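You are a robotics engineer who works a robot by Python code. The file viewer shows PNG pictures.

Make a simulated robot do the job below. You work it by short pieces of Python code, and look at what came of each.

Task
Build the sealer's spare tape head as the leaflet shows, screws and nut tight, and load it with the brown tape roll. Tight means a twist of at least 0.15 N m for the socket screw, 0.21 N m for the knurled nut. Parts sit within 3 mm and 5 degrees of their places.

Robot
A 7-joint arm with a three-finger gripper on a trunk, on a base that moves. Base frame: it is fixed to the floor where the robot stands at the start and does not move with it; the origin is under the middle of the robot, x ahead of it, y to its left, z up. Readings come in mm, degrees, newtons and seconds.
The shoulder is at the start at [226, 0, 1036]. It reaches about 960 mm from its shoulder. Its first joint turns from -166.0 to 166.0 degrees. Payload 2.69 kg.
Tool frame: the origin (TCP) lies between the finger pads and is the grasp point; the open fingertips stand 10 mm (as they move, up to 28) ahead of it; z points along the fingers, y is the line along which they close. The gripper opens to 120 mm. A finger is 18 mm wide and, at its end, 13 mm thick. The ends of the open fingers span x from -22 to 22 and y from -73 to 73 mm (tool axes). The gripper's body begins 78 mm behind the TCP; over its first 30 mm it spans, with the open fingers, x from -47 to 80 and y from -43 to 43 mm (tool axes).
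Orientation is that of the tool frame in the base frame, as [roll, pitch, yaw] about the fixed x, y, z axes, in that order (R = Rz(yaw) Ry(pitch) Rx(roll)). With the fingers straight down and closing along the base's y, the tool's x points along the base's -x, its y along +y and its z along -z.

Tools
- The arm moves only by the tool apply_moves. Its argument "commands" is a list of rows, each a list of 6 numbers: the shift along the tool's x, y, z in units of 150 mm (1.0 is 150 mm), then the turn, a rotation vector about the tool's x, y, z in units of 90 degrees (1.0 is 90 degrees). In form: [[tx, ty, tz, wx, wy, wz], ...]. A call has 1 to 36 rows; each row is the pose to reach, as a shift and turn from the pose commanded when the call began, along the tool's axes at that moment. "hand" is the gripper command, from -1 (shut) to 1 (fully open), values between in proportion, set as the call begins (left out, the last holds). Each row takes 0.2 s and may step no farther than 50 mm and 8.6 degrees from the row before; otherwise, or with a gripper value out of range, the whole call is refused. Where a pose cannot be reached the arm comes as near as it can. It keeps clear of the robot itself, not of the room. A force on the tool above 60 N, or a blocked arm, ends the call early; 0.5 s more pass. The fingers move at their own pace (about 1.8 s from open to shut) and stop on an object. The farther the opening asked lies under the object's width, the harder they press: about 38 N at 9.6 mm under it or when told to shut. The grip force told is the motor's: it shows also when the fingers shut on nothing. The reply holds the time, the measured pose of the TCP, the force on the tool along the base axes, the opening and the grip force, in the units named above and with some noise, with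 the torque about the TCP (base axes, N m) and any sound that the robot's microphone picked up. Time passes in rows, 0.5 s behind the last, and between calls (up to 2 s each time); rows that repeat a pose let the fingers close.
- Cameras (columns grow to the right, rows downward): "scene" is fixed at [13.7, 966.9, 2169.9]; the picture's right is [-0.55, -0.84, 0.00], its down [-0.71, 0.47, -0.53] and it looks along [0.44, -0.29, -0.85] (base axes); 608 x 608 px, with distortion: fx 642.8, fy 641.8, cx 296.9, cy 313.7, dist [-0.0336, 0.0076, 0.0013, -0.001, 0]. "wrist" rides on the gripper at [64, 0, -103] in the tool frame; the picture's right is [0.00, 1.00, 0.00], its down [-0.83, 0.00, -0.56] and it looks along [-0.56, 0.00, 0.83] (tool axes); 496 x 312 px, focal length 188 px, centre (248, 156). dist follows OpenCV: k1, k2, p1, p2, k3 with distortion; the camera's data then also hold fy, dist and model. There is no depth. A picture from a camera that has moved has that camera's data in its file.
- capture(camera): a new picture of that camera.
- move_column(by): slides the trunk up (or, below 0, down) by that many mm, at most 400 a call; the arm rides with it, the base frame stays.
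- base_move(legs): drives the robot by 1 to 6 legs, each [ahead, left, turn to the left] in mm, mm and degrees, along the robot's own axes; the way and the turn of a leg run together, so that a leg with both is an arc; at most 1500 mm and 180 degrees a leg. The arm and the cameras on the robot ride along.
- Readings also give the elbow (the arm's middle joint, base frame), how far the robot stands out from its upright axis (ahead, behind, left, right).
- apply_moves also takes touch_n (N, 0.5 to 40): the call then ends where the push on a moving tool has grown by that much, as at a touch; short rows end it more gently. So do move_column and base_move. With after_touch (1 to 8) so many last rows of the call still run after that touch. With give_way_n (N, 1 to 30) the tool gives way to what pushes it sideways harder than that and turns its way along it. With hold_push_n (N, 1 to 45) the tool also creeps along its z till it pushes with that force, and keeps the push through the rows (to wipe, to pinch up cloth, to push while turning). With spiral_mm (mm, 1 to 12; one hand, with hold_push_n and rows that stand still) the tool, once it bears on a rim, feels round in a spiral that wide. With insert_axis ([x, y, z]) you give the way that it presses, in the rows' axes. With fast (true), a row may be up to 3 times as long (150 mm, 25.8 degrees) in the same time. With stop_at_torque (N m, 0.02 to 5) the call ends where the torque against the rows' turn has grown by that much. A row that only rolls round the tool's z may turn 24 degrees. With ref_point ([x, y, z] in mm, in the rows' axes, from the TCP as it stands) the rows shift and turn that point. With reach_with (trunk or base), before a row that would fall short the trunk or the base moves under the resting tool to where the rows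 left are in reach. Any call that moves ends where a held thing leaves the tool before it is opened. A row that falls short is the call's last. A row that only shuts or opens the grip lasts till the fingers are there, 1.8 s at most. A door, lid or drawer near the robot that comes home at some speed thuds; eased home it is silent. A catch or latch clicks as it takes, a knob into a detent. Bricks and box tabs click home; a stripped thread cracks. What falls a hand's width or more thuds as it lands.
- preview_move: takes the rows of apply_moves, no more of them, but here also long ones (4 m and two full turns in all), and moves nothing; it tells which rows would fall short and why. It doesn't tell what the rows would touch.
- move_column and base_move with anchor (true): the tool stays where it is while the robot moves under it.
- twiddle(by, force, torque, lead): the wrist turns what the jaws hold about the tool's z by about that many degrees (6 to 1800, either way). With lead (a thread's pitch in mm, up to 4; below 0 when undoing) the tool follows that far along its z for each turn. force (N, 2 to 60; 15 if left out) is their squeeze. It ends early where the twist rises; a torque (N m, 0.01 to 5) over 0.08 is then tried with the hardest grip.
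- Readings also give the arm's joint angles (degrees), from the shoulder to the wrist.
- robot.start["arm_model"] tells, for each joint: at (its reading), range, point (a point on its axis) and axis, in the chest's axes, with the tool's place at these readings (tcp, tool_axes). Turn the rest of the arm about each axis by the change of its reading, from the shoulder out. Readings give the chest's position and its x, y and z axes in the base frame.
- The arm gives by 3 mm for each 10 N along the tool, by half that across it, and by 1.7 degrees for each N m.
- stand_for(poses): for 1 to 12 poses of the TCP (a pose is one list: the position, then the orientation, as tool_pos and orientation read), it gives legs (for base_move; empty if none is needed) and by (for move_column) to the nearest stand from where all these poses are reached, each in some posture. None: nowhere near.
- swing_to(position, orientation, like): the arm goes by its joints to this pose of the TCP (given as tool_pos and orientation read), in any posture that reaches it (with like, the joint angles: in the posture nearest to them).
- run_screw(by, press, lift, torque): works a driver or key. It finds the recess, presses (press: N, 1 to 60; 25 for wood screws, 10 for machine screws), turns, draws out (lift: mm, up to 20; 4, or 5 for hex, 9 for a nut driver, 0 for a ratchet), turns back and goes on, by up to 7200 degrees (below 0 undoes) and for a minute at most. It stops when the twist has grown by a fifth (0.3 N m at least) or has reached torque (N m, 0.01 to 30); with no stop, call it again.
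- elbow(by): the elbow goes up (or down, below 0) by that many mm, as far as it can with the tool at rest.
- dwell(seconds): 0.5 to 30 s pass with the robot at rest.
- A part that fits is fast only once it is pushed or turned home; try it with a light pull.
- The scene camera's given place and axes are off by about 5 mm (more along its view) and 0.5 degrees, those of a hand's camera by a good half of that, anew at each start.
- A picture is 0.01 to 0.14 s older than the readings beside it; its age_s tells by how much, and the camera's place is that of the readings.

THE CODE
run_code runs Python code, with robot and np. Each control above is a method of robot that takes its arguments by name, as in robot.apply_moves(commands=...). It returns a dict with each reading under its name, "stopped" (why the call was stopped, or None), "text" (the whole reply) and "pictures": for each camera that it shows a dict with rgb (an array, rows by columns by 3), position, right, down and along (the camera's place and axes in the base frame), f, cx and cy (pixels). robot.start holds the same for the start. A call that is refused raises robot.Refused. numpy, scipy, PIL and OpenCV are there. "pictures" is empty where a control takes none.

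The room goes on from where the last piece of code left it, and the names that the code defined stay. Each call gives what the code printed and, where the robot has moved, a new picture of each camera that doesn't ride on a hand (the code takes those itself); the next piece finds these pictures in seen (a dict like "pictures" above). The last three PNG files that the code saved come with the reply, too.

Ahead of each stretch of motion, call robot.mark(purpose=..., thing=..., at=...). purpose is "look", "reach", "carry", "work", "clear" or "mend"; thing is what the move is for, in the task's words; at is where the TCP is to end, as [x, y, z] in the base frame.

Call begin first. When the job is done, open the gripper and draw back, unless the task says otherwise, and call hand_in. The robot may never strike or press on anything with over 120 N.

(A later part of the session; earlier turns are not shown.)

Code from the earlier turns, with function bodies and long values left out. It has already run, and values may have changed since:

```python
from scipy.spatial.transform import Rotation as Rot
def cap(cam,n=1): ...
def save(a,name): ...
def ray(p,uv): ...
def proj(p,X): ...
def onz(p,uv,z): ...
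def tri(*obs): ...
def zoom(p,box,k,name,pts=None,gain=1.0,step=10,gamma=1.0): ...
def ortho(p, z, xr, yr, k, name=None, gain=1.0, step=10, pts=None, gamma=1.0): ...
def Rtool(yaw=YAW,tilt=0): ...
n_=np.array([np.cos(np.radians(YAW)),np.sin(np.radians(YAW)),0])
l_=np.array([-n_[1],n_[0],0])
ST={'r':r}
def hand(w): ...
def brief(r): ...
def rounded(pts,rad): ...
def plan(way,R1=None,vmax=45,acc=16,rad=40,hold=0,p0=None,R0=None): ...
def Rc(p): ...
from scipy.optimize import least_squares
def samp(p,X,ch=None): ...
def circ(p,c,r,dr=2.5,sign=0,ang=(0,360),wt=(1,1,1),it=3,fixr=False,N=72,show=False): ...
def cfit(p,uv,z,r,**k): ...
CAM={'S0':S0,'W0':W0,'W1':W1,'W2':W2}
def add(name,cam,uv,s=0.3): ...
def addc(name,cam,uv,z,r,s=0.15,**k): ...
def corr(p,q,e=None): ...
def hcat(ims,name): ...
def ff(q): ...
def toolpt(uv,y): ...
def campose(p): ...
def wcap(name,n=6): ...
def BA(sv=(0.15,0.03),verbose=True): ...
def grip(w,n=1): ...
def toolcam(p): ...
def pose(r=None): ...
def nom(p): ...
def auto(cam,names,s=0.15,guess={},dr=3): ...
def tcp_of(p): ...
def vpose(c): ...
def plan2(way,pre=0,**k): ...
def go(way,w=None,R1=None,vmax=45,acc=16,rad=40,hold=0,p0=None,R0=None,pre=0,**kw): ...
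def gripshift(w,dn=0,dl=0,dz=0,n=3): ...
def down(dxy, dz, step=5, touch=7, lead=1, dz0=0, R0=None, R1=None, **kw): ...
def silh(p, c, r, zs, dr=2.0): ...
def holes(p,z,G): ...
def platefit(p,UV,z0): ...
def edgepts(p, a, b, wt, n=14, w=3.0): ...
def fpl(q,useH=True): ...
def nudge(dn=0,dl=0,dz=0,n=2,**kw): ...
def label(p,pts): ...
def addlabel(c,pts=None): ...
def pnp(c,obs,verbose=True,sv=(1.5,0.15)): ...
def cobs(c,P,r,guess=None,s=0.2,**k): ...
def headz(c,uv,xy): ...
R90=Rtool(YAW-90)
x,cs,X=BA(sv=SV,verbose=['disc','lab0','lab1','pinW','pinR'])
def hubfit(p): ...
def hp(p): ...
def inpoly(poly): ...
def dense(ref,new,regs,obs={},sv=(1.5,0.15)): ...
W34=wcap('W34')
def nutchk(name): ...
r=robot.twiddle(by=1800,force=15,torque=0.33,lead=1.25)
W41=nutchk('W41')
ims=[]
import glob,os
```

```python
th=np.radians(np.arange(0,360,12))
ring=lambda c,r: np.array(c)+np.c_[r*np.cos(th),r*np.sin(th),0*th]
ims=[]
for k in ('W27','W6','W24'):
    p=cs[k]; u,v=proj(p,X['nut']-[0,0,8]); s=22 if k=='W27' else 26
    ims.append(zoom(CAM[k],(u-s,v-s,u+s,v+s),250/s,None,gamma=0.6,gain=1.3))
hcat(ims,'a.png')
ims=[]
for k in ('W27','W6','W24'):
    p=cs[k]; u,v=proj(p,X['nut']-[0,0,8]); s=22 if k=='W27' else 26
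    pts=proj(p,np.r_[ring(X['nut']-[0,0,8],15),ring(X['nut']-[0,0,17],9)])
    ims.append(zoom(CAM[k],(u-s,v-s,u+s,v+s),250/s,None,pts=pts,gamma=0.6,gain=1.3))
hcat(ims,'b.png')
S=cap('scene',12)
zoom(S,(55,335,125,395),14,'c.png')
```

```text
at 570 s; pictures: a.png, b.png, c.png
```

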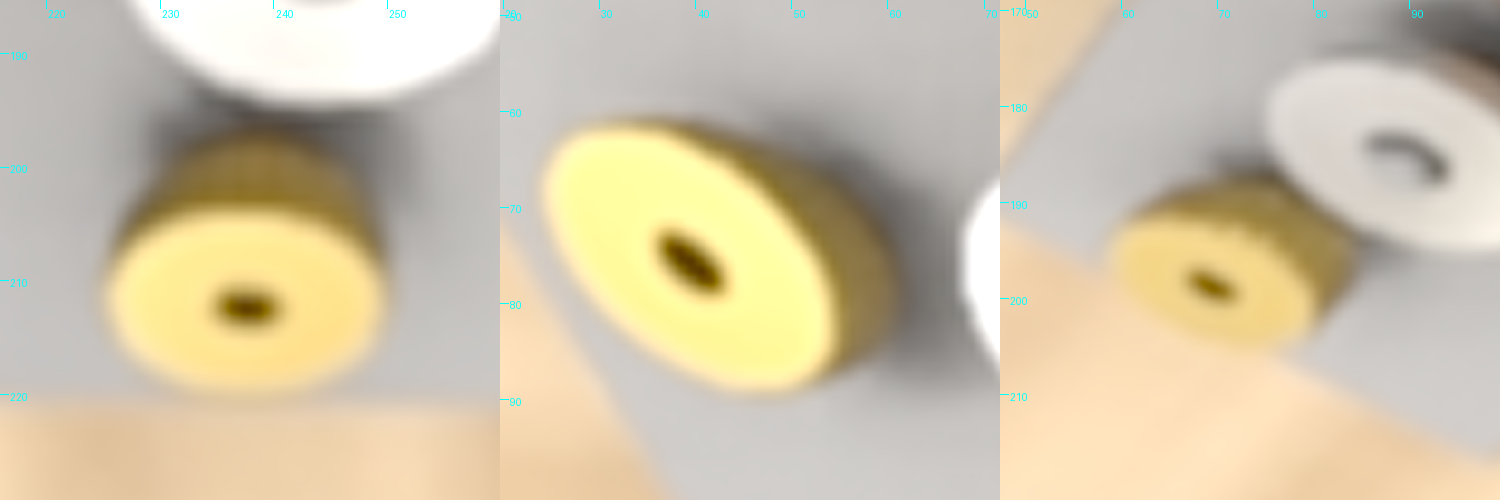

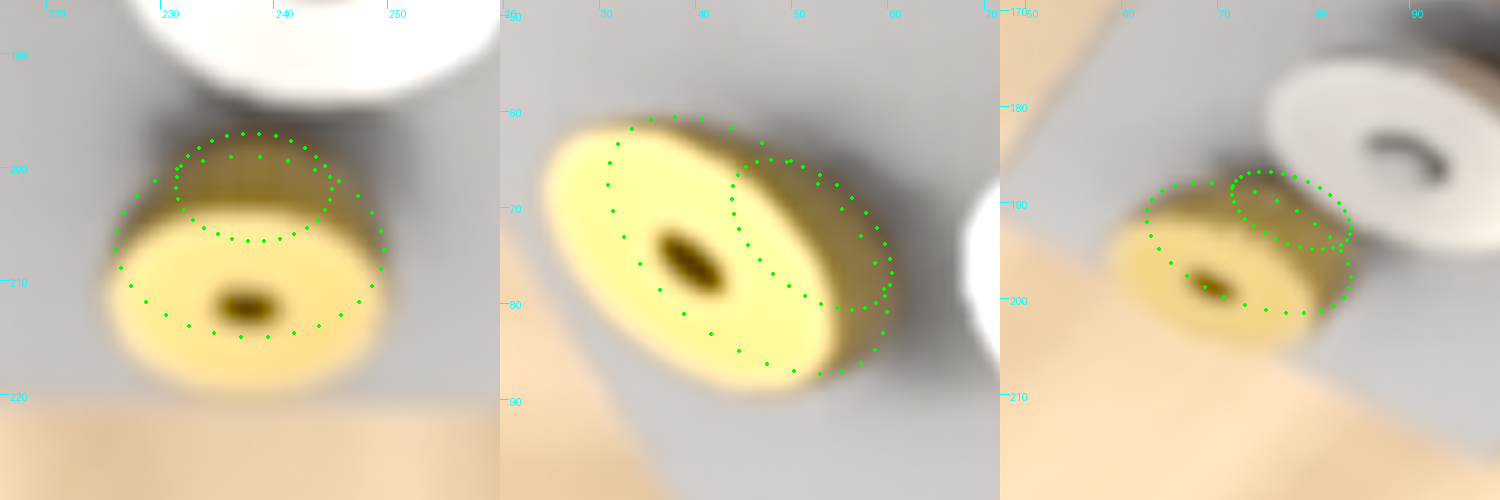

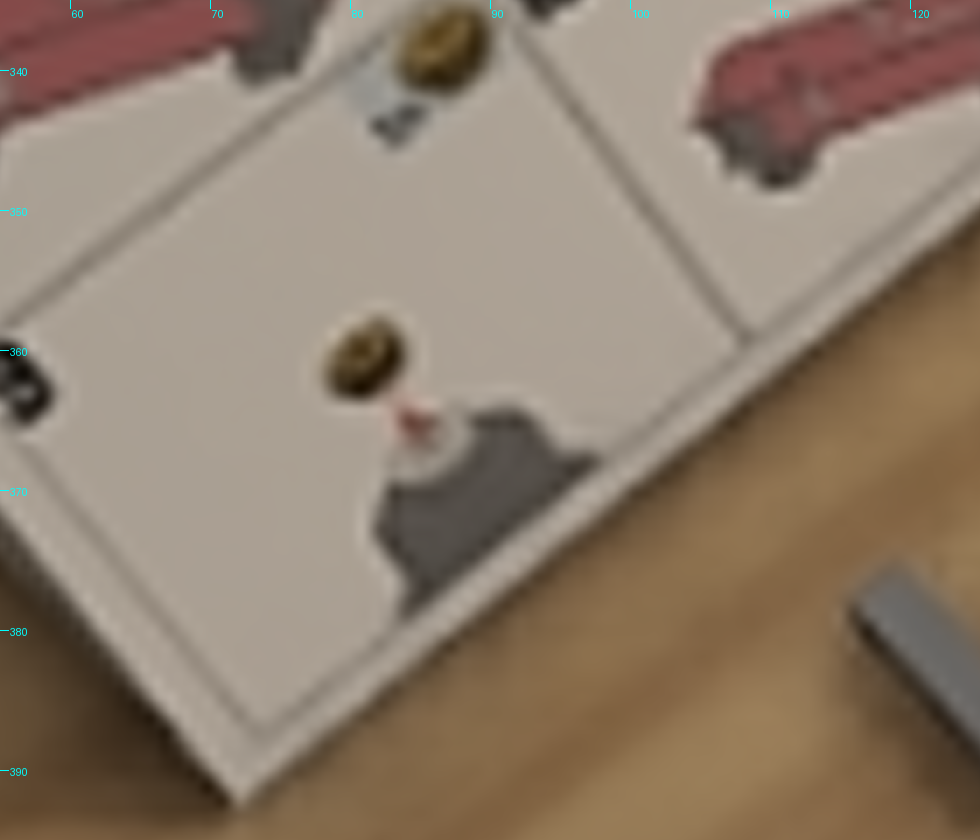

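```python
tc=toolcam(W41); tc34=toolcam(W34)
A=[(55,105),(255,305)]
r0=circ(tc34,[0.5,0.7,-21.7],19.5,dr=1.5,ang=A); print('W34 washer',r0['c'],r0['r'])
for z in (-35,-36,-37,-38,-39):
    r_=circ(tc,[0.8,-0.5,z],19.5,dr=1.5,ang=[(85,125),(235,275)],sign=-1); print(z,r_['c'],r_['r'],r_['rms'])
# tape
print(X['tape'])
ims=[]
for k in ('W0','W29','W31','W35','W27'):
    p=cs.get(k,nom(CAM[k])); u,v=proj(p,X['tape']); print(k,u,v)
    for z in (864,865.3,866.6):
        try:
            h=circ(p,np.r_[X['tape'][:2],z],38,dr=2.2,sign=1); print('   in',h['c'],round(h['r'],2),round(h['rms'],2),h['n'],end='')
            h=circ(p,np.r_[X['tape'][:2],z],69.5,dr=3); print('   out',h['c'],round(h['r'],2),round(h['rms'],2),h['n'])
        except Exception as e: print(e)
p=nom(CAM['W29']); u,v=proj(p,X['tape'])
zoom(CAM['W29'],(0,0,496,312),2,'a.png',step=50)
Rm_=pose()[1]
T=X['tape']+54*np.r_[n_[:2],0]
p0,R0=pose()
rows=[list(R0.T@(np.array(q)-p0)/150)+list(Rot.from_matrix(R0.T@R90).as_rotvec(degrees=True)/90) for q in ([T[0],T[1],960],[T[0],T[1],878],[T[0],T[1],1020],[899.4,488.8,1020],[899.4,488.8,930])]
print(robot.preview_move(commands=[[float(v) for v in r] for r in rows])['text'])
```

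```text
W34 washer [  1.26   0.59 -21.7 ] 19.53478107560605
-35 [  0.49  -0.95 -35.  ] 19.143913548113694 0.03694426428069819
-36 [  0.96  -0.96 -36.  ] 19.28099244068606 0.028744553765121014
-37 [  1.44  -0.96 -37.  ] 19.410060070681244 0.03417796798038661
-38 [  1.91  -0.96 -38.  ] 19.548842673468023 0.030333883393486576
-39 [  2.41  -0.97 -39.  ] 19.687008037754197 0.041742336861137375
[890.53   4.26 865.34]
W0 252.50584579534222 216.38082488556728
   in [892.3    4.43 864.  ] 35.93 0.37 72   out [891.14   4.15 864.  ] 69.8 0.19 68
   in [890.69   4.35 865.3 ] 35.82 0.36 72   out [889.49   4.09 865.3 ] 69.52 0.2 68
   in [889.03   4.26 866.6 ] 35.7 0.35 72   out [887.84   4.04 866.6 ] 69.25 0.19 68
W29 190.8474898993028 270.591438727192
   in [891.51   4.18 864.  ] 38.85 0.48 52   out [890.37   4.   864.  ] 70.43 0.57 55
   in [888.85   4.01 865.3 ] 37.64 0.4 49   out [889.85   6.18 865.3 ] 70.17 0.66 56
   in [891.88   5.25 866.6 ] 38.91 0.38 60   out [889.81   3.56 866.6 ] 70.18 0.76 51
W31 389.86631313107966 247.9299846165714
   in [893.9    3.05 864.  ] 36.87 0.05 61   out [892.26   2.32 864.  ] 71.04 0.1 57
   in [891.73   4.83 865.3 ] 36.5 0.07 61   out [890.21   4.26 865.3 ] 70.2 0.1 57
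   in [889.55   6.63 866.6 ] 36.17 0.04 58   out [888.03   6.02 866.6 ] 69.54 0.09 56
W35 419.5315324231832 226.01089034775868
   in [890.39   4.81 864.  ] 37.28 0.16 72   out [889.45   4.7  864.  ] 70.12 0.12 58
   in [888.21   6.16 865.3 ] 36.88 0.16 72   out [887.28   6.03 865.3 ] 69.4 0.12 58
   in [886.02   7.5  866.6 ] 36.51 0.16 72   out [885.13   7.47 866.6 ] 68.67 0.13 54
W27 366.29299210867725 274.4211728784142
   in [890.51   2.83 864.  ] 37.24 0.5 55   out [893.41   3.61 864.  ] 69.51 0.7 50
   in [890.46   4.38 865.3 ] 38.61 0.43 50   out [889.82   5.09 865.3 ] 70.25 0.71 58
   in [890.87   3.92 866.6 ] 38.32 0.67 50   out [889.37   5.07 866.6 ] 71.56 0.8 52
would fall short: row 3 (row 3: the arm is stretched; short by 11.0 mm and 0.0 degrees; another posture of the arm reaches the last pose; with reach_with the robot looks for a place from which the rows are in reach)
at 570 s; pictures: scene, a.png
```

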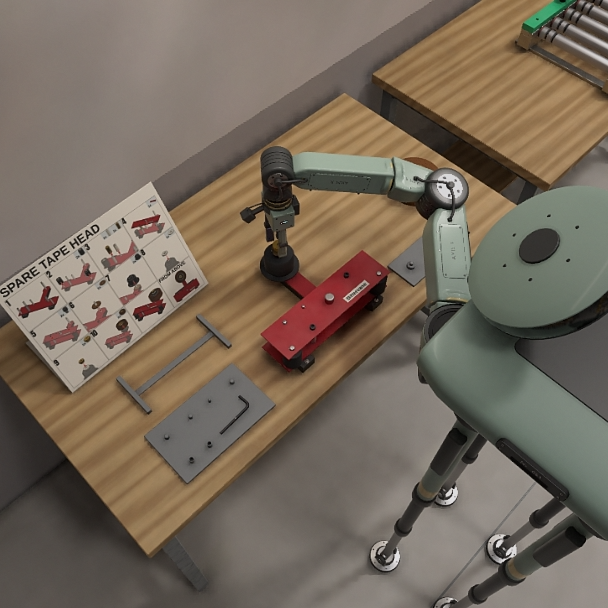

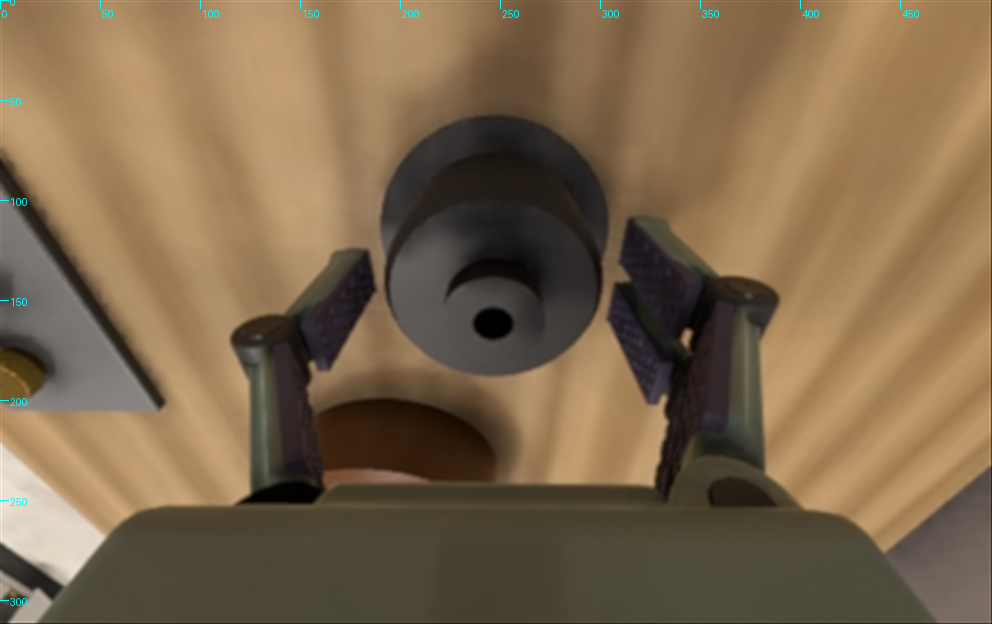

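```python
T=X['tape']+53.0*np.r_[n_[:2],0]
print(T)
p0,R0=pose()
way=[p0+[0,0,40],[T[0]-8,T[1]+50,950],[T[0],T[1],935],[T[0],T[1],910]]
rows=plan(way,R90,rad=22,hold=2)
pv=robot.preview_move(commands=rows)['text']; print(len(rows),pv)
assert 'would fall short' not in pv
robot.mark(purpose='reach',thing='brown tape roll',at=[float(T[0]),float(T[1]),880])
r=robot.apply_moves(commands=rows,hand=hand(50)); ST['r']=r; brief(r)
W42=wcap('W42',10); tc=toolcam(W42)
for z in (-43,-45,-47):
    h=circ(tc,[0,-53,z],37.5,dr=2.5,sign=1,ang=[(120,200),(200,330)]); o=circ(tc,[0,-53,z],69.5,dr=3,ang=(170,330)); print(z,h['c'],h['r'],h['rms'],h['n'],o['c'],o['r'],o['rms'],o['n'])
zoom(W42,(60,20,340,250),4,'a.png',pts=proj(tc,np.r_[h['E'],o['E']]),gamma=0.8)
```

```text
[942.52  14.56 865.34]
16 every row is in reach
{'time_s': 573.5, 'tool_pos': [941.1, 13.5, 911.0], 'orientation': [179.9, 0.1, 101.1], 'contact_force': [0.1, 0.4, 0.3], 'wrist_torque': [0.01, -0.03, 0.01], 'grip_width': 49.7, 'grip_force': 0.0, 'stopped': None, 'joint angles': [63.9, 99.6, -85.4, 40.7, -87.3, 100.3, -112.6], 'elbow': [600.4, 119.3, 1079.1]}
  >> mean force: [0.13, 0.36, -0.32]
  >> joints allow a turn about the tool's z of: [280.0, -60.0]
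W42 tcp [941.31  14.41 910.54] tilt [-0.01 -0.07 90.05] log [  65.44    0.22 -104.11    0.05    0.06   -0.05]
-43 [ -1.48 -52.07 -43.  ] 37.0992070306553 0.04910240509005973 69 [ -1.54 -52.04 -43.  ] 68.89755959651042 0.009131833669705713 72
-45 [ -0.6  -52.78 -45.  ] 37.60101336588489 0.05419675321875739 69 [ -0.66 -52.71 -45.  ] 69.84385543315157 0.037964459300463944 72
-47 [  0.28 -53.47 -47.  ] 38.09764820842266 0.0455741468173662 69 [  0.21 -53.42 -47.  ] 70.76470029125392 0.03874715304923788 72
at 574 s; pictures: scene, a.png
```

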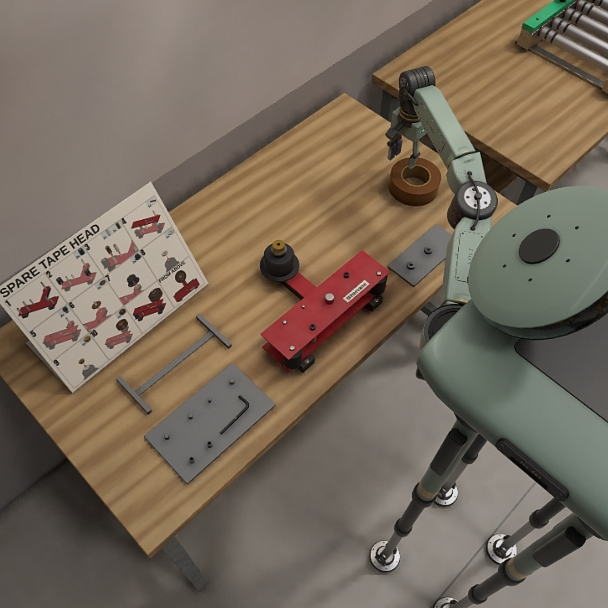

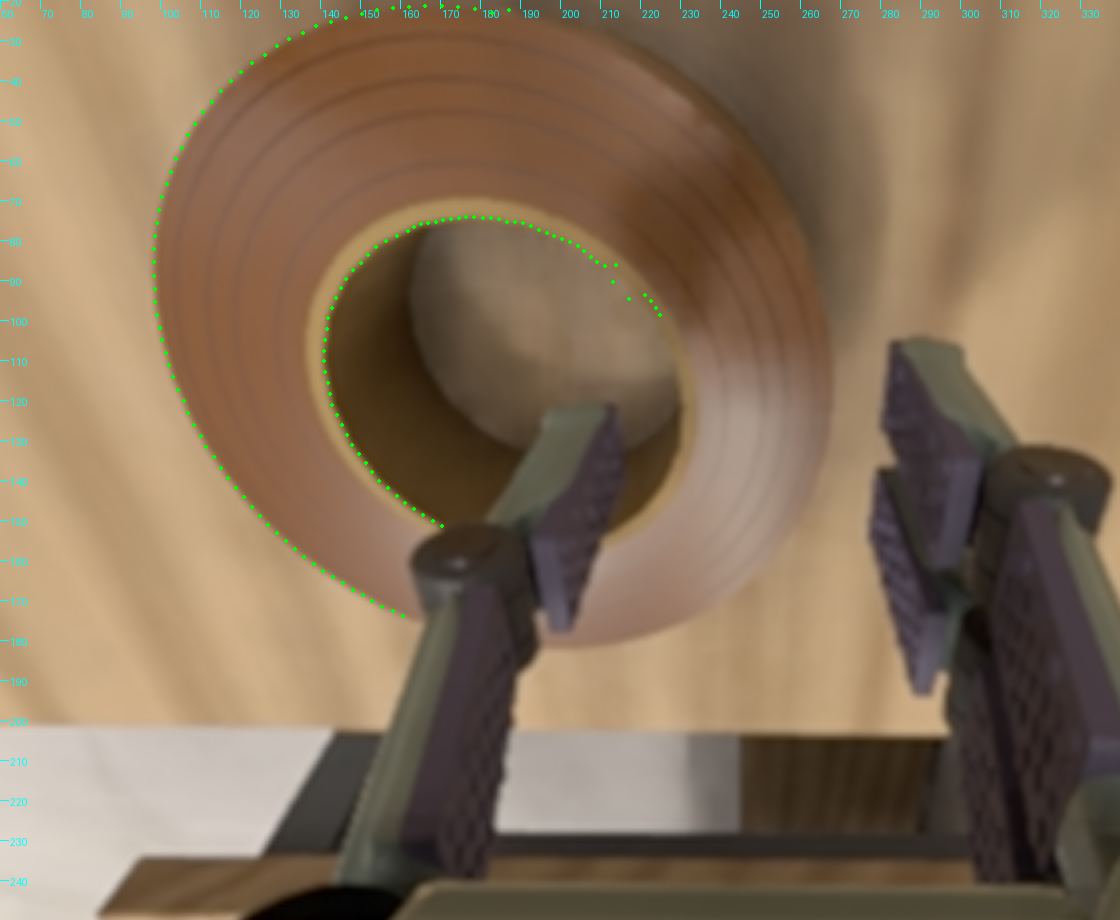

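```python
rows=[[0.5/150,0.3/150,z/150,0,0,0] for z in (9,20,27.5,30.8,30.8)]
r=robot.apply_moves(commands=rows); ST['r']=r; brief(r)
def rollfit(name,zs=(-13,-14.5,-16),show='a.png'):
    W=wcap(name,10); tc=toolcam(W)
    for z in zs:
        h=circ(tc,[0,-53,z],37.8,dr=2.5,sign=1,ang=(170,300)); o=circ(tc,[0,-53,z],70,dr=3,ang=(185,310)); print(z,h['c'],round(h['r'],2),round(h['rms'],2),h['n'],o['c'],round(o['r'],2),round(o['rms'],2),o['n'])
    zoom(W,(40,0,340,250),4,show,pts=proj(tc,np.r_[h['E'],o['E']]),gamma=0.8); return W
W43=rollfit('W43',show='a.png')
r=grip(20,n=2)
W44=rollfit('W44',show='b.png')
```

```text
{'time_s': 574.9, 'tool_pos': [941.4, 12.9, 881.0], 'orientation': [179.9, 0.1, 101.0], 'contact_force': [-0.1, -1.0, -0.3], 'wrist_torque': [-0.02, 0.01, 0.02], 'grip_width': 49.7, 'grip_force': 0.0, 'stopped': None, 'joint angles': [65.2, 97.2, -86.1, 43.7, -87.9, 97.8, -111.1], 'elbow': [595.8, 110.6, 1066.2]}
  >> joints allow a turn about the tool's z of: [280.0, -60.0]
W43 tcp [941.04  14.89 879.72] tilt [ 0.   -0.03 90.23] log [  66.58    0.02 -103.32    0.09    0.08    0.03]
-13 [ -0.97 -52.8  -13.  ] 36.99 0.08 72 [ -1.09 -52.84 -13.  ] 68.68 0.05 72
-14.5 [ -0.14 -53.46 -14.5 ] 37.46 0.08 72 [ -0.25 -53.51 -14.5 ] 69.56 0.01 72
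-16 [  0.67 -54.13 -16.  ] 37.92 0.08 72 [  0.56 -54.18 -16.  ] 70.42 0.04 72
{'time_s': 576.1, 'tool_pos': [941.4, 12.8, 880.9], 'orientation': [179.9, 0.1, 101.0], 'contact_force': [0.4, 0.1, 4.9], 'wrist_torque': [0.01, -0.52, -0.01], 'grip_width': 32.5, 'grip_force': 37.7, 'stopped': None, 'joint angles': [65.2, 97.2, -86.1, 43.7, -87.9, 97.8, -111.1], 'elbow': [595.8, 110.6, 1066.2]}
  >> mean force: [0.46, -0.25, 0.35]
  >> joints allow a turn about the tool's z of: [280.0, -60.0]
W44 tcp [941.03  14.71 879.72] tilt [-0.02 -0.05 90.2 ] log [  66.5    -0.1  -103.42    0.05    0.08    0.  ]
-13 [ -0.96 -53.8  -13.  ] 37.17 0.08 72 [ -1.09 -53.85 -13.  ] 69.04 0.0 72
-14.5 [ -0.14 -54.49 -14.5 ] 37.63 0.09 72 [ -0.25 -54.52 -14.5 ] 69.93 0.01 72
-16 [  0.69 -55.17 -16.  ] 38.11 0.09 72 [  0.56 -55.22 -16.  ] 70.78 0.01 72
at 576 s; pictures: scene, a.png, b.png
```

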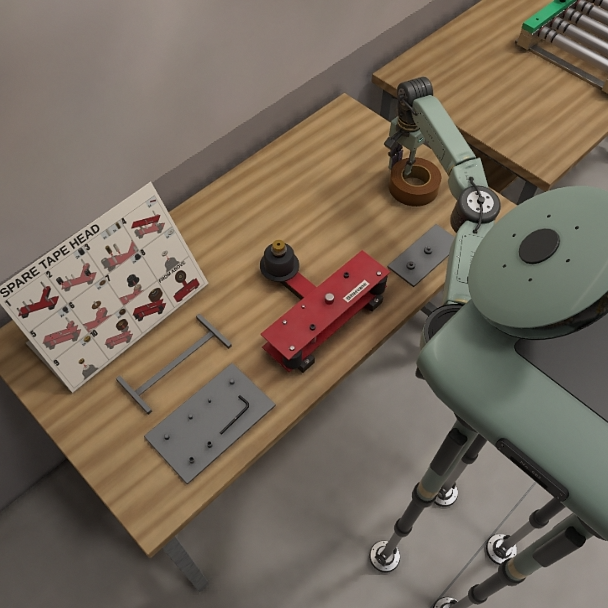

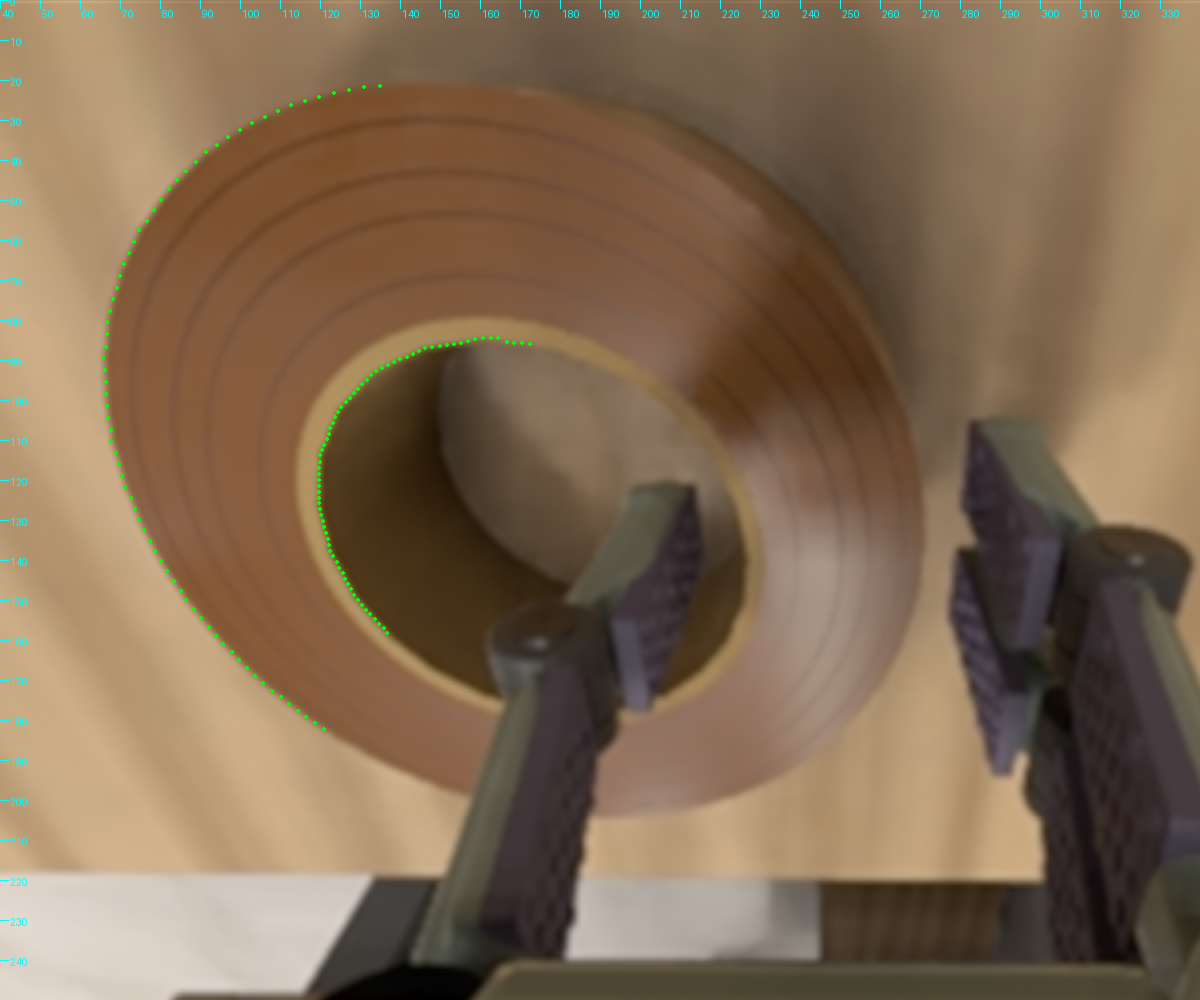

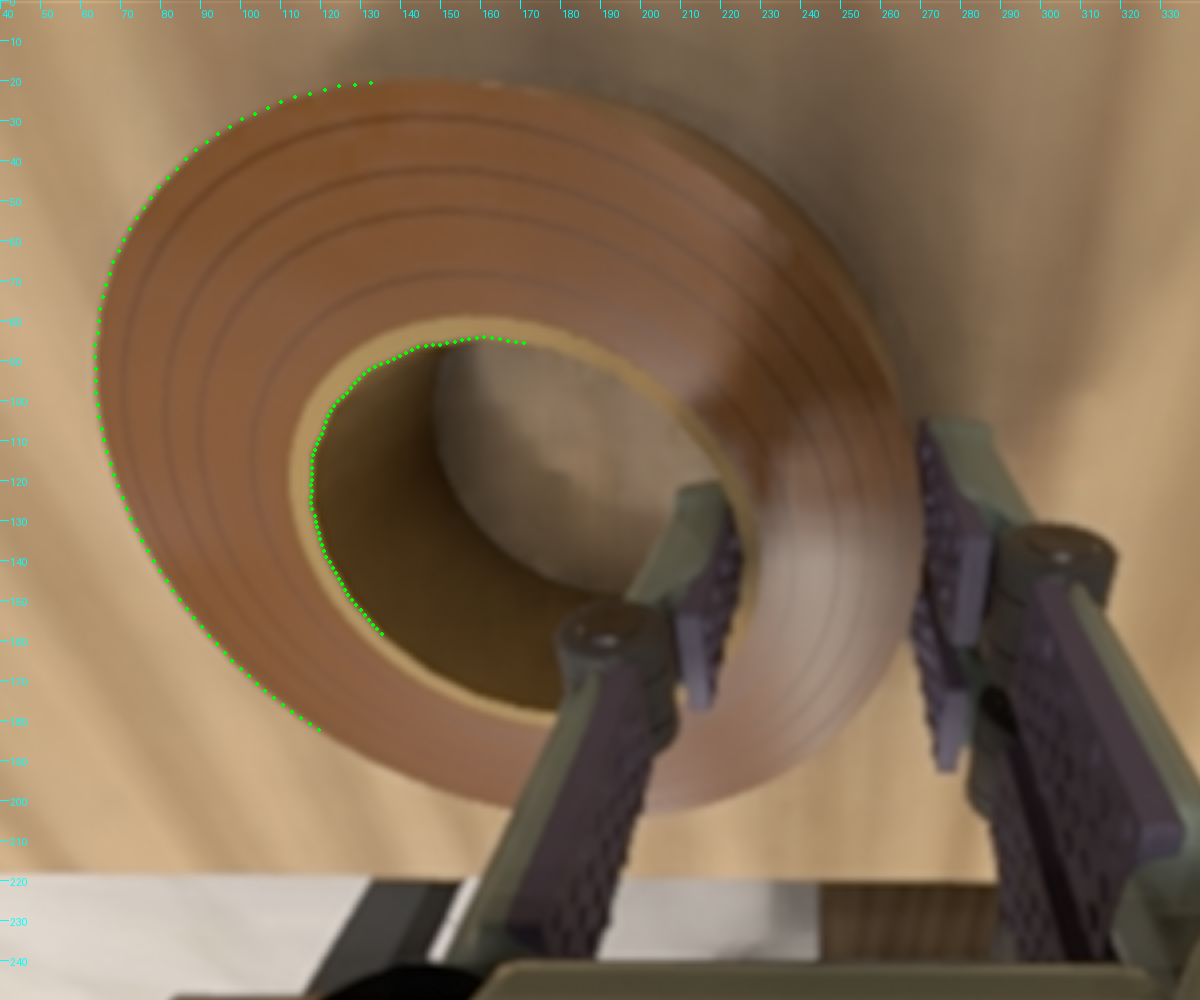

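```python
def rollpose(W,c0=(0,-54,-14.7),RO=69.8,RI=37.6,show=None,free=False):
    tc=toolcam(W); c0=np.array(c0,float)
    o=circ(tc,c0,RO,dr=4,ang=[(150,235),(235,320),(10,60)],it=2)
    h=circ(tc,c0,RI,dr=2.5,sign=1,ang=(170,345),it=2)
    def hit(E,q):
        N=Rot.from_rotvec([q[3],q[4],0],degrees=True).apply([0,0,1]);d=E-tc['position']
        P=tc['position']+d*(((q[:3]-tc['position'])@N)/(d@N))[:,None]
        return np.linalg.norm(P-q[:3],axis=1)
    f=lambda q:np.r_[hit(o['E'],q)-RO,hit(h['E'],q)-RI]
    s=least_squares(f,np.r_[c0,0,0],loss='cauchy',f_scale=0.15)
    print('roll in tool: centre',s.x[:3],'tilt about n,l',s.x[3:],'med',np.median(np.abs(s.fun)))
    if show: zoom(W,(40,0,340,250),4,show,pts=proj(tc,np.r_[h['E'],o['E']]),gamma=0.8)
    return s.x
rollpose(W43);rollpose(W44)
robot.mark(purpose='carry',thing='brown tape roll',at=[899.4,488.8,935])
rows=[[0,0,-z/150,0,0,0] for z in (3,9,18,27,33,35)]
r=robot.apply_moves(commands=rows); ST['r']=r; brief(r)
W45=wcap('W45',8); q=rollpose(W45,show='a.png')
```

```text
roll in tool: centre [ -0.07 -53.31 -14.5 ] tilt about n,l [0.04 0.16] med 0.09113931502020023
roll in tool: centre [ -0.45 -53.88 -13.7 ] tilt about n,l [0.04 0.19] med 0.08402944387911049
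{'time_s': 577.6, 'tool_pos': [942.0, 14.8, 915.0], 'orientation': [179.7, -0.1, 101.0], 'contact_force': [-0.1, -0.3, -5.0], 'wrist_torque': [0.03, -0.23, 0.01], 'grip_width': 32.5, 'grip_force': 37.3, 'stopped': None, 'joint angles': [63.8, 100.0, -85.3, 40.5, -87.0, 100.4, -112.5], 'elbow': [602.4, 122.8, 1083.1]}
  >> joints allow a turn about the tool's z of: [280.0, -60.0]
W45 tcp [940.59  14.46 914.45] tilt [-0.19 -0.25 90.16] log [  64.89   -1.65 -103.8     0.02   -0.14   -0.04]
roll in tool: centre [ -0.42 -53.91 -13.71] tilt about n,l [0.02 0.15] med 0.07508189030229317
at 578 s; pictures: scene, a.png
```

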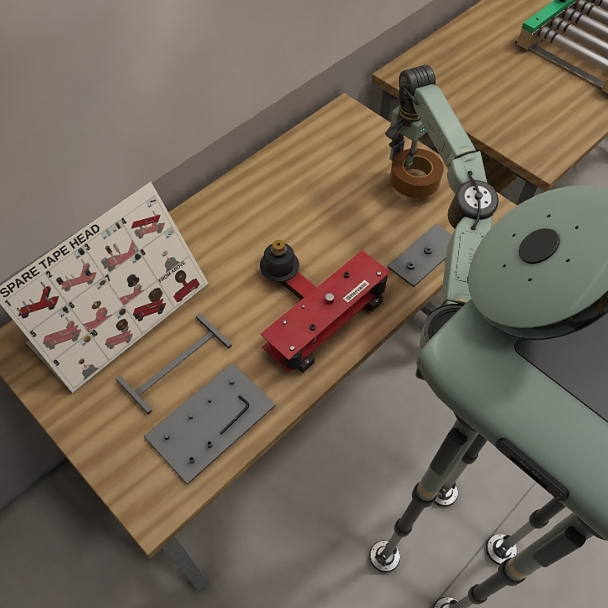

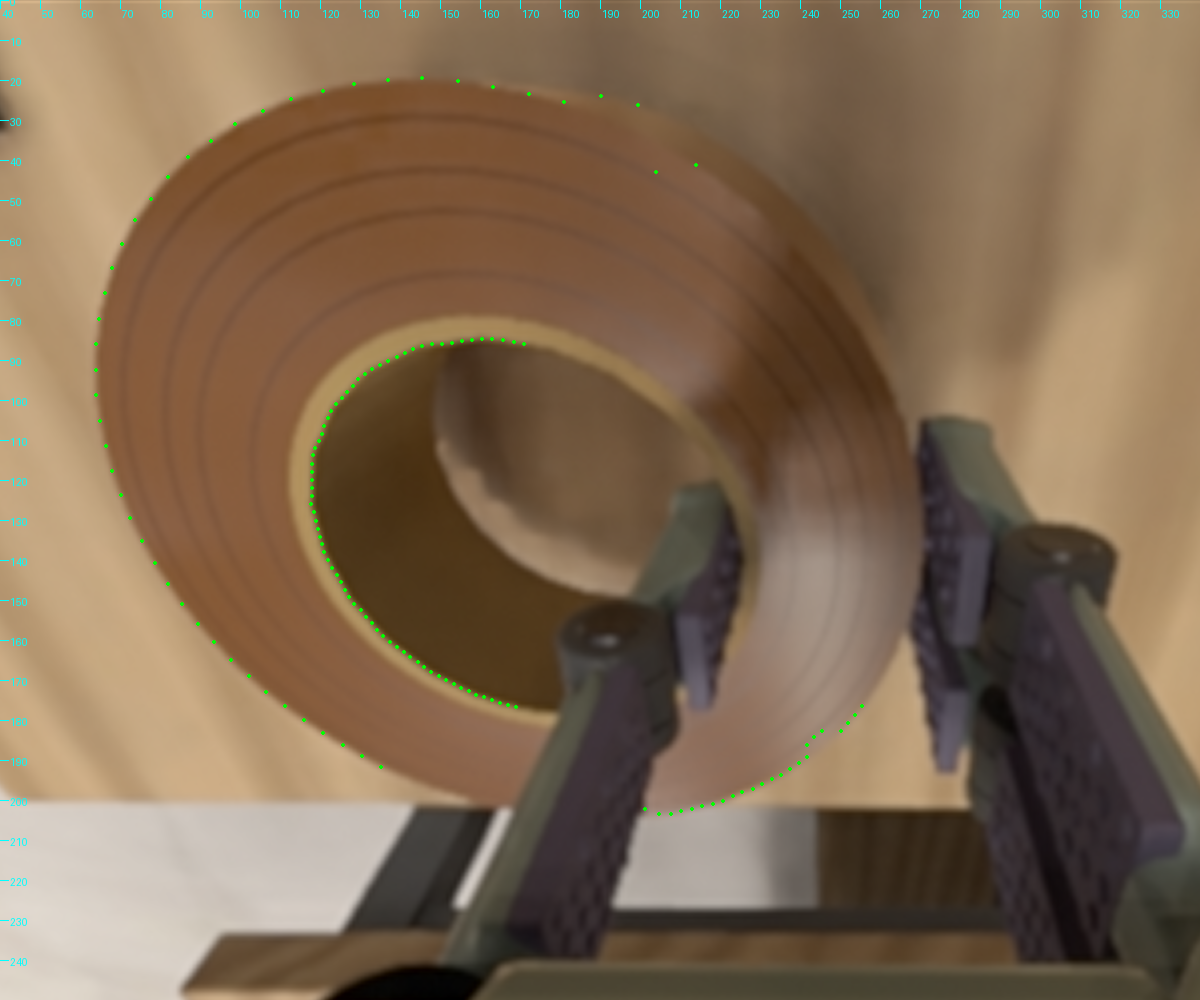

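```python
G=np.array([846.4,478.3,0])+53.9*np.r_[n_[:2],0]-0.4*np.r_[l_[:2],0]; print(G)
p0,R0=pose()
way=[[936,110,985],[922,250,1015],[G[0],G[1],1015],[G[0],G[1],977]]
rows=plan(way,R90,vmax=42,acc=11,rad=16,hold=2,R0=R90)
pv=robot.preview_move(commands=rows)['text']; print(len(rows),pv)
assert 'would fall short' not in pv
r=robot.apply_moves(commands=rows); ST['r']=r; brief(r)
W46=wcap('W46',10); q=rollpose(W46)
zoom(W46,(100,60,260,200),7,'a.png',gamma=0.7)
zoom(W46,(0,0,496,312),2,'b.png',step=50)
```

```text
[899.35 488.38   0.  ]
18 every row is in reach
{'time_s': 581.3, 'tool_pos': [903.0, 489.5, 977.1], 'orientation': [179.8, 0.0, 100.9], 'contact_force': [-0.2, -0.1, -4.7], 'wrist_torque': [0.03, -0.21, 0.02], 'grip_width': 32.5, 'grip_force': 37.9, 'stopped': None, 'joint angles': [43.8, 108.1, -80.6, 83.1, -73.0, 100.9, -47.5], 'elbow': [664.0, 225.1, 1133.6]}
  >> mean force: [-0.23, 0.1, -4.92]
  >> joints allow a turn about the tool's z of: [220.0, -120.0]
W46 tcp [899.88 488.26 975.37] tilt [-0.23 -0.18 90.21] log [  64.02   -3.71 -102.81   -0.06    0.03   -0.09]
roll in tool: centre [ -0.54 -53.5  -13.22] tilt about n,l [-0.12  0.6 ] med 0.08938208214422971
at 581 s; pictures: scene, a.png, b.png
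```

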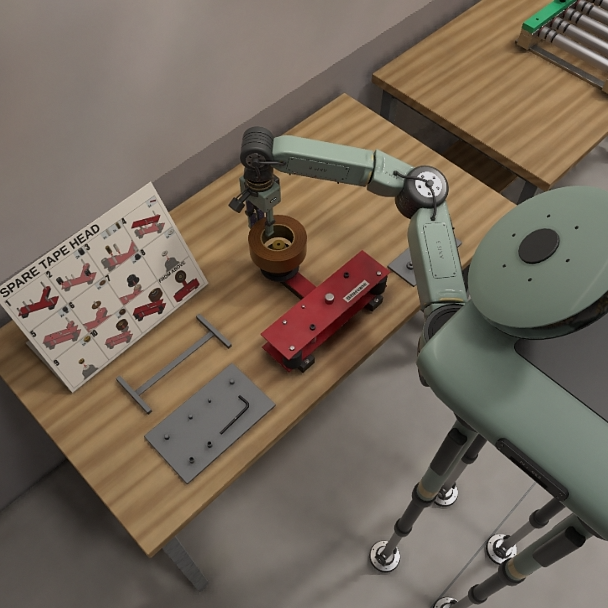

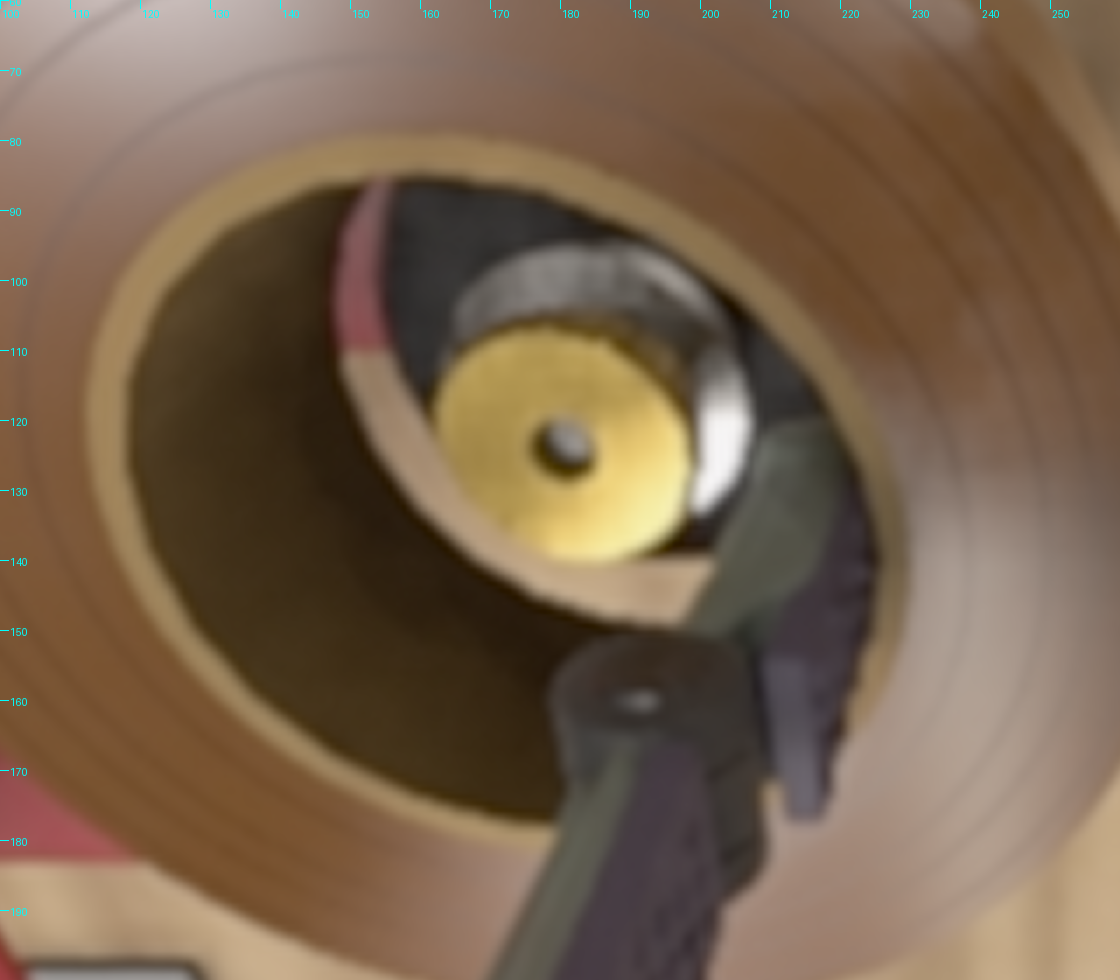

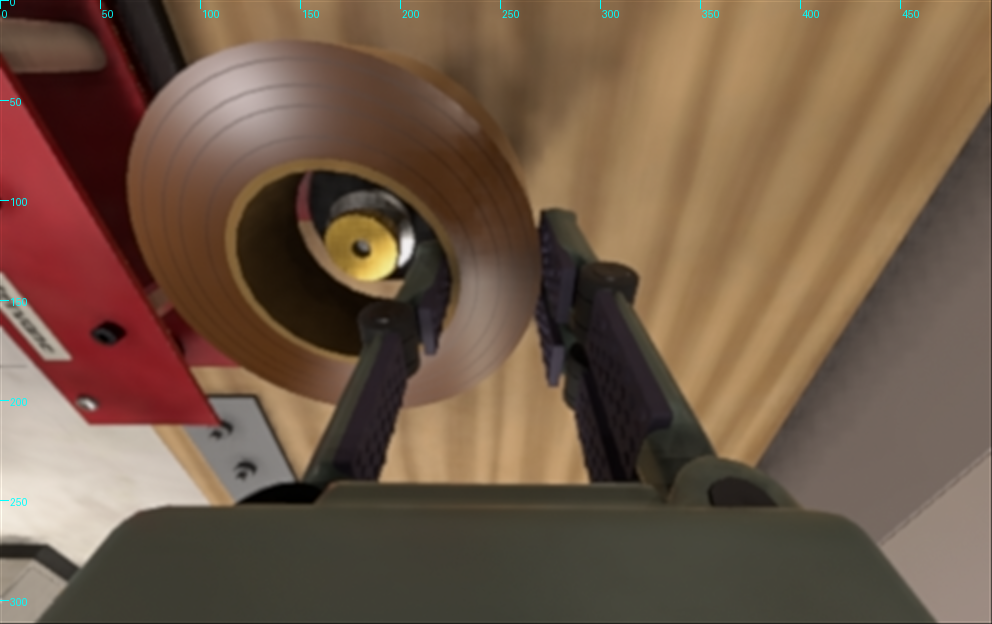

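```python
W46=wcap('W46',12); tc=toolcam(W46)
for z in (-37,-38.5,-40):
    r_=circ(tc,[-1,-55,z],15,dr=2,sign=-1,wt=(1,0.5,-1.5)); h=circ(tc,r_['c'],3.9,dr=1.5,sign=1,wt=(1,0.5,-1.5)); print(z,r_['c'],r_['r'],r_['rms'],h['c'],h['r'])
for z in (-72,-73.5,-75):
    o=circ(tc,[-1,-55,z],34.5,dr=2.5,sign=1,ang=[(215,280),(-20,5)],fixr=False); print('hub',z,o['c'],o['r'],o['rms'],o['n'])
b=circ(tc,[-0.4,-53.9,-61.7],37.6,dr=2.5,sign=-1,ang=(215,350)); print('core bottom',b['c'],b['r'],b['rms'])
tc5=toolcam(W45);b5=circ(tc5,[-0.4,-53.9,-61.7],37.6,dr=2.5,sign=-1,ang=(215,350)); print('core bottom W45',b5['c'],b5['r'],b5['rms'])
tc3=toolcam(W43);b5=circ(tc3,[-0.1,-53.3,-62.5],37.6,dr=2.5,sign=-1,ang=(215,350)); print('core bottom W43',b5['c'],b5['r'],b5['rms'])
for W in (W44,W45,W46):
    t_=toolcam(W)
    h=circ(t_,[0,-54,-13.7],37.8,dr=2.5,sign=1,ang=(200,345),fixr=True); o2=circ(t_,[0,-54,-13.7],69.8,dr=3,ang=[(185,250),(20,55)],fixr=True); print(h['c'],o2['c'])
zoom(W46,(100,60,260,200),7,'a.png',gamma=0.7,pts=proj(tc,np.r_[r_['E'],o['E'],b['E']]))
```

```text
W46 tcp [899.88 488.26 975.37] tilt [-0.23 -0.18 90.21] log [  64.02   -3.71 -102.81   -0.06    0.03   -0.09]
-37 [ -1.36 -55.44 -37.  ] 14.67827295315879 0.12806655902801556 [ -1.27 -55.61 -37.  ] 3.614539522871769
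-38.5 [ -0.66 -56.03 -38.5 ] 14.834916126409862 0.12799587666820383 [ -0.58 -56.19 -38.5 ] 3.649581230194272
-40 [  0.02 -56.6  -40.  ] 14.990020510901896 0.12476117278746202 [  0.1  -56.78 -40.  ] 3.6942073866391527
hub -72 [ -2.43 -55.75 -72.  ] 35.12199893080235 0.15426721760227888 65
hub -73.5 [ -1.9  -56.22 -73.5 ] 35.42883705573967 0.14487292097877907 65
hub -75 [ -1.43 -56.61 -75.  ] 35.78760597058634 0.13730896685469526 65
core bottom [  0.19 -54.3  -61.7 ] 38.035316605234044 0.07729641696886722
core bottom W45 [ -0.06 -54.32 -61.7 ] 37.800408766648374 0.07748587830152331
core bottom W43 [  0.11 -53.58 -62.5 ] 37.834715932375836 0.08267640494579193
[ -0.52 -53.66 -13.7 ] [ -0.49 -53.92 -13.7 ]
[ -0.5  -53.67 -13.7 ] [ -0.38 -54.   -13.7 ]
[ -0.55 -53.61 -13.7 ] [ -0.46 -54.3  -13.7 ]
at 581 s; pictures: a.png
```

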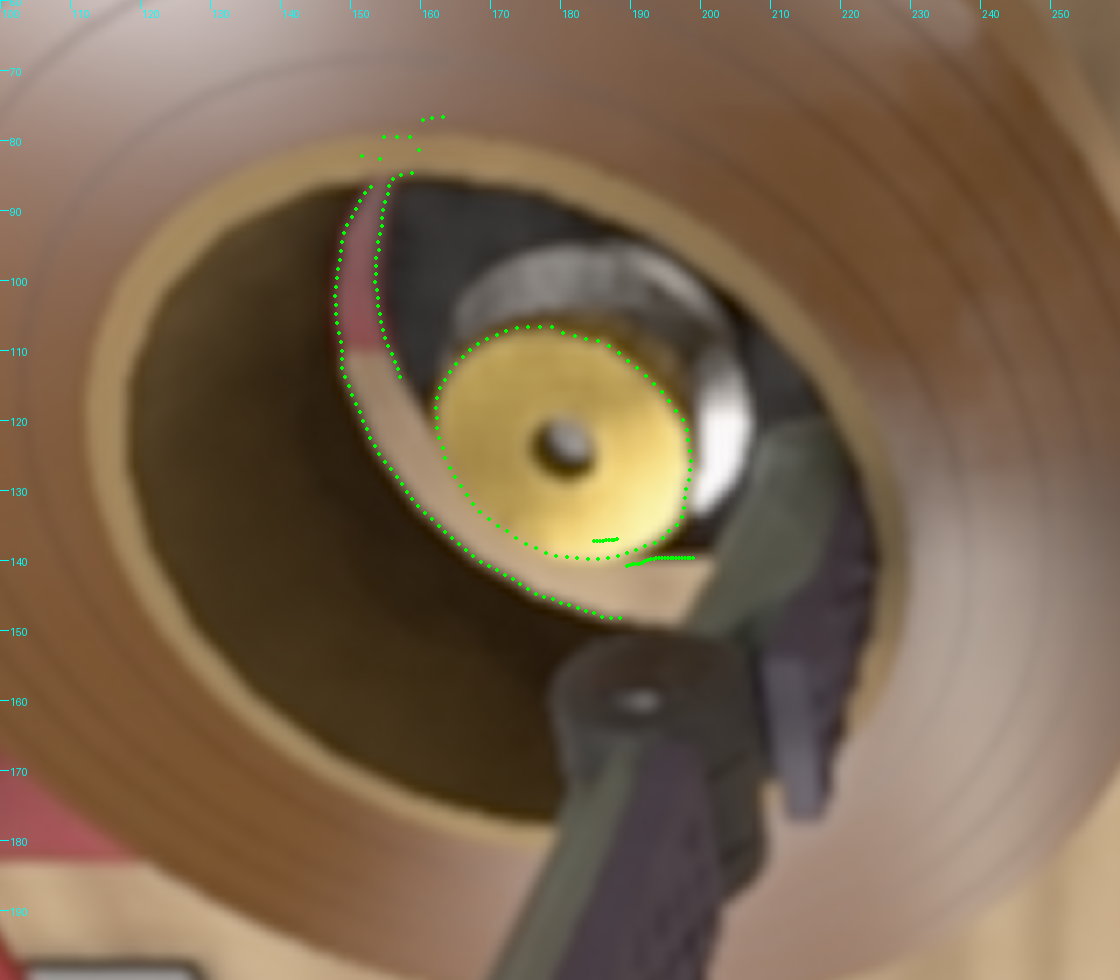

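```python
d=-2.3*n_[:2]+0.2*l_[:2]
r=down(d,41.3,step=4.2,touch=8,lead=1,dz0=3,R0=R90)
W47=wcap('W47',10); q=rollpose(W47); tc=toolcam(W47)
for z in (1,2.5,4):
    r_=circ(tc,[-0.5,-54,z],15,dr=2,sign=-1,wt=(1,0.5,-1.5)); print(z,r_['c'],r_['r'],r_['rms'])
zoom(W47,(90,60,260,210),7,'a.png',gamma=0.7)
```

```text
{'time_s': 583.9, 'tool_pos': [900.0, 488.0, 934.9], 'orientation': [179.8, -0.1, 100.9], 'contact_force': [-0.4, 0.1, -4.7], 'wrist_torque': [0.07, -0.25, -0.01], 'grip_width': 32.5, 'grip_force': 37.2, 'stopped': None, 'joint angles': [45.0, 105.1, -82.9, 87.0, -75.3, 97.5, -46.0], 'elbow': [666.7, 214.9, 1114.7]}
  >> joints allow a turn about the tool's z of: [220.0, -120.0]
W47 tcp [899.92 487.6  935.47] tilt [-0.13 -0.09 90.26] log [  64.47   -0.29 -104.99    0.06   -0.08   -0.04]
roll in tool: centre [ -0.57 -53.33 -13.4 ] tilt about n,l [-0.44  0.32] med 0.12212450261176855
1 [  0.51 -54.59   1.  ] 15.240711165908499 0.10168441591852329
2.5 [ -0.45 -53.8    2.5 ] 15.015948735612147 0.09447979776396373
4 [ -1.4  -53.02   4.  ] 14.794002639343642 0.09657591531441287
at 584 s; pictures: scene, a.png
```

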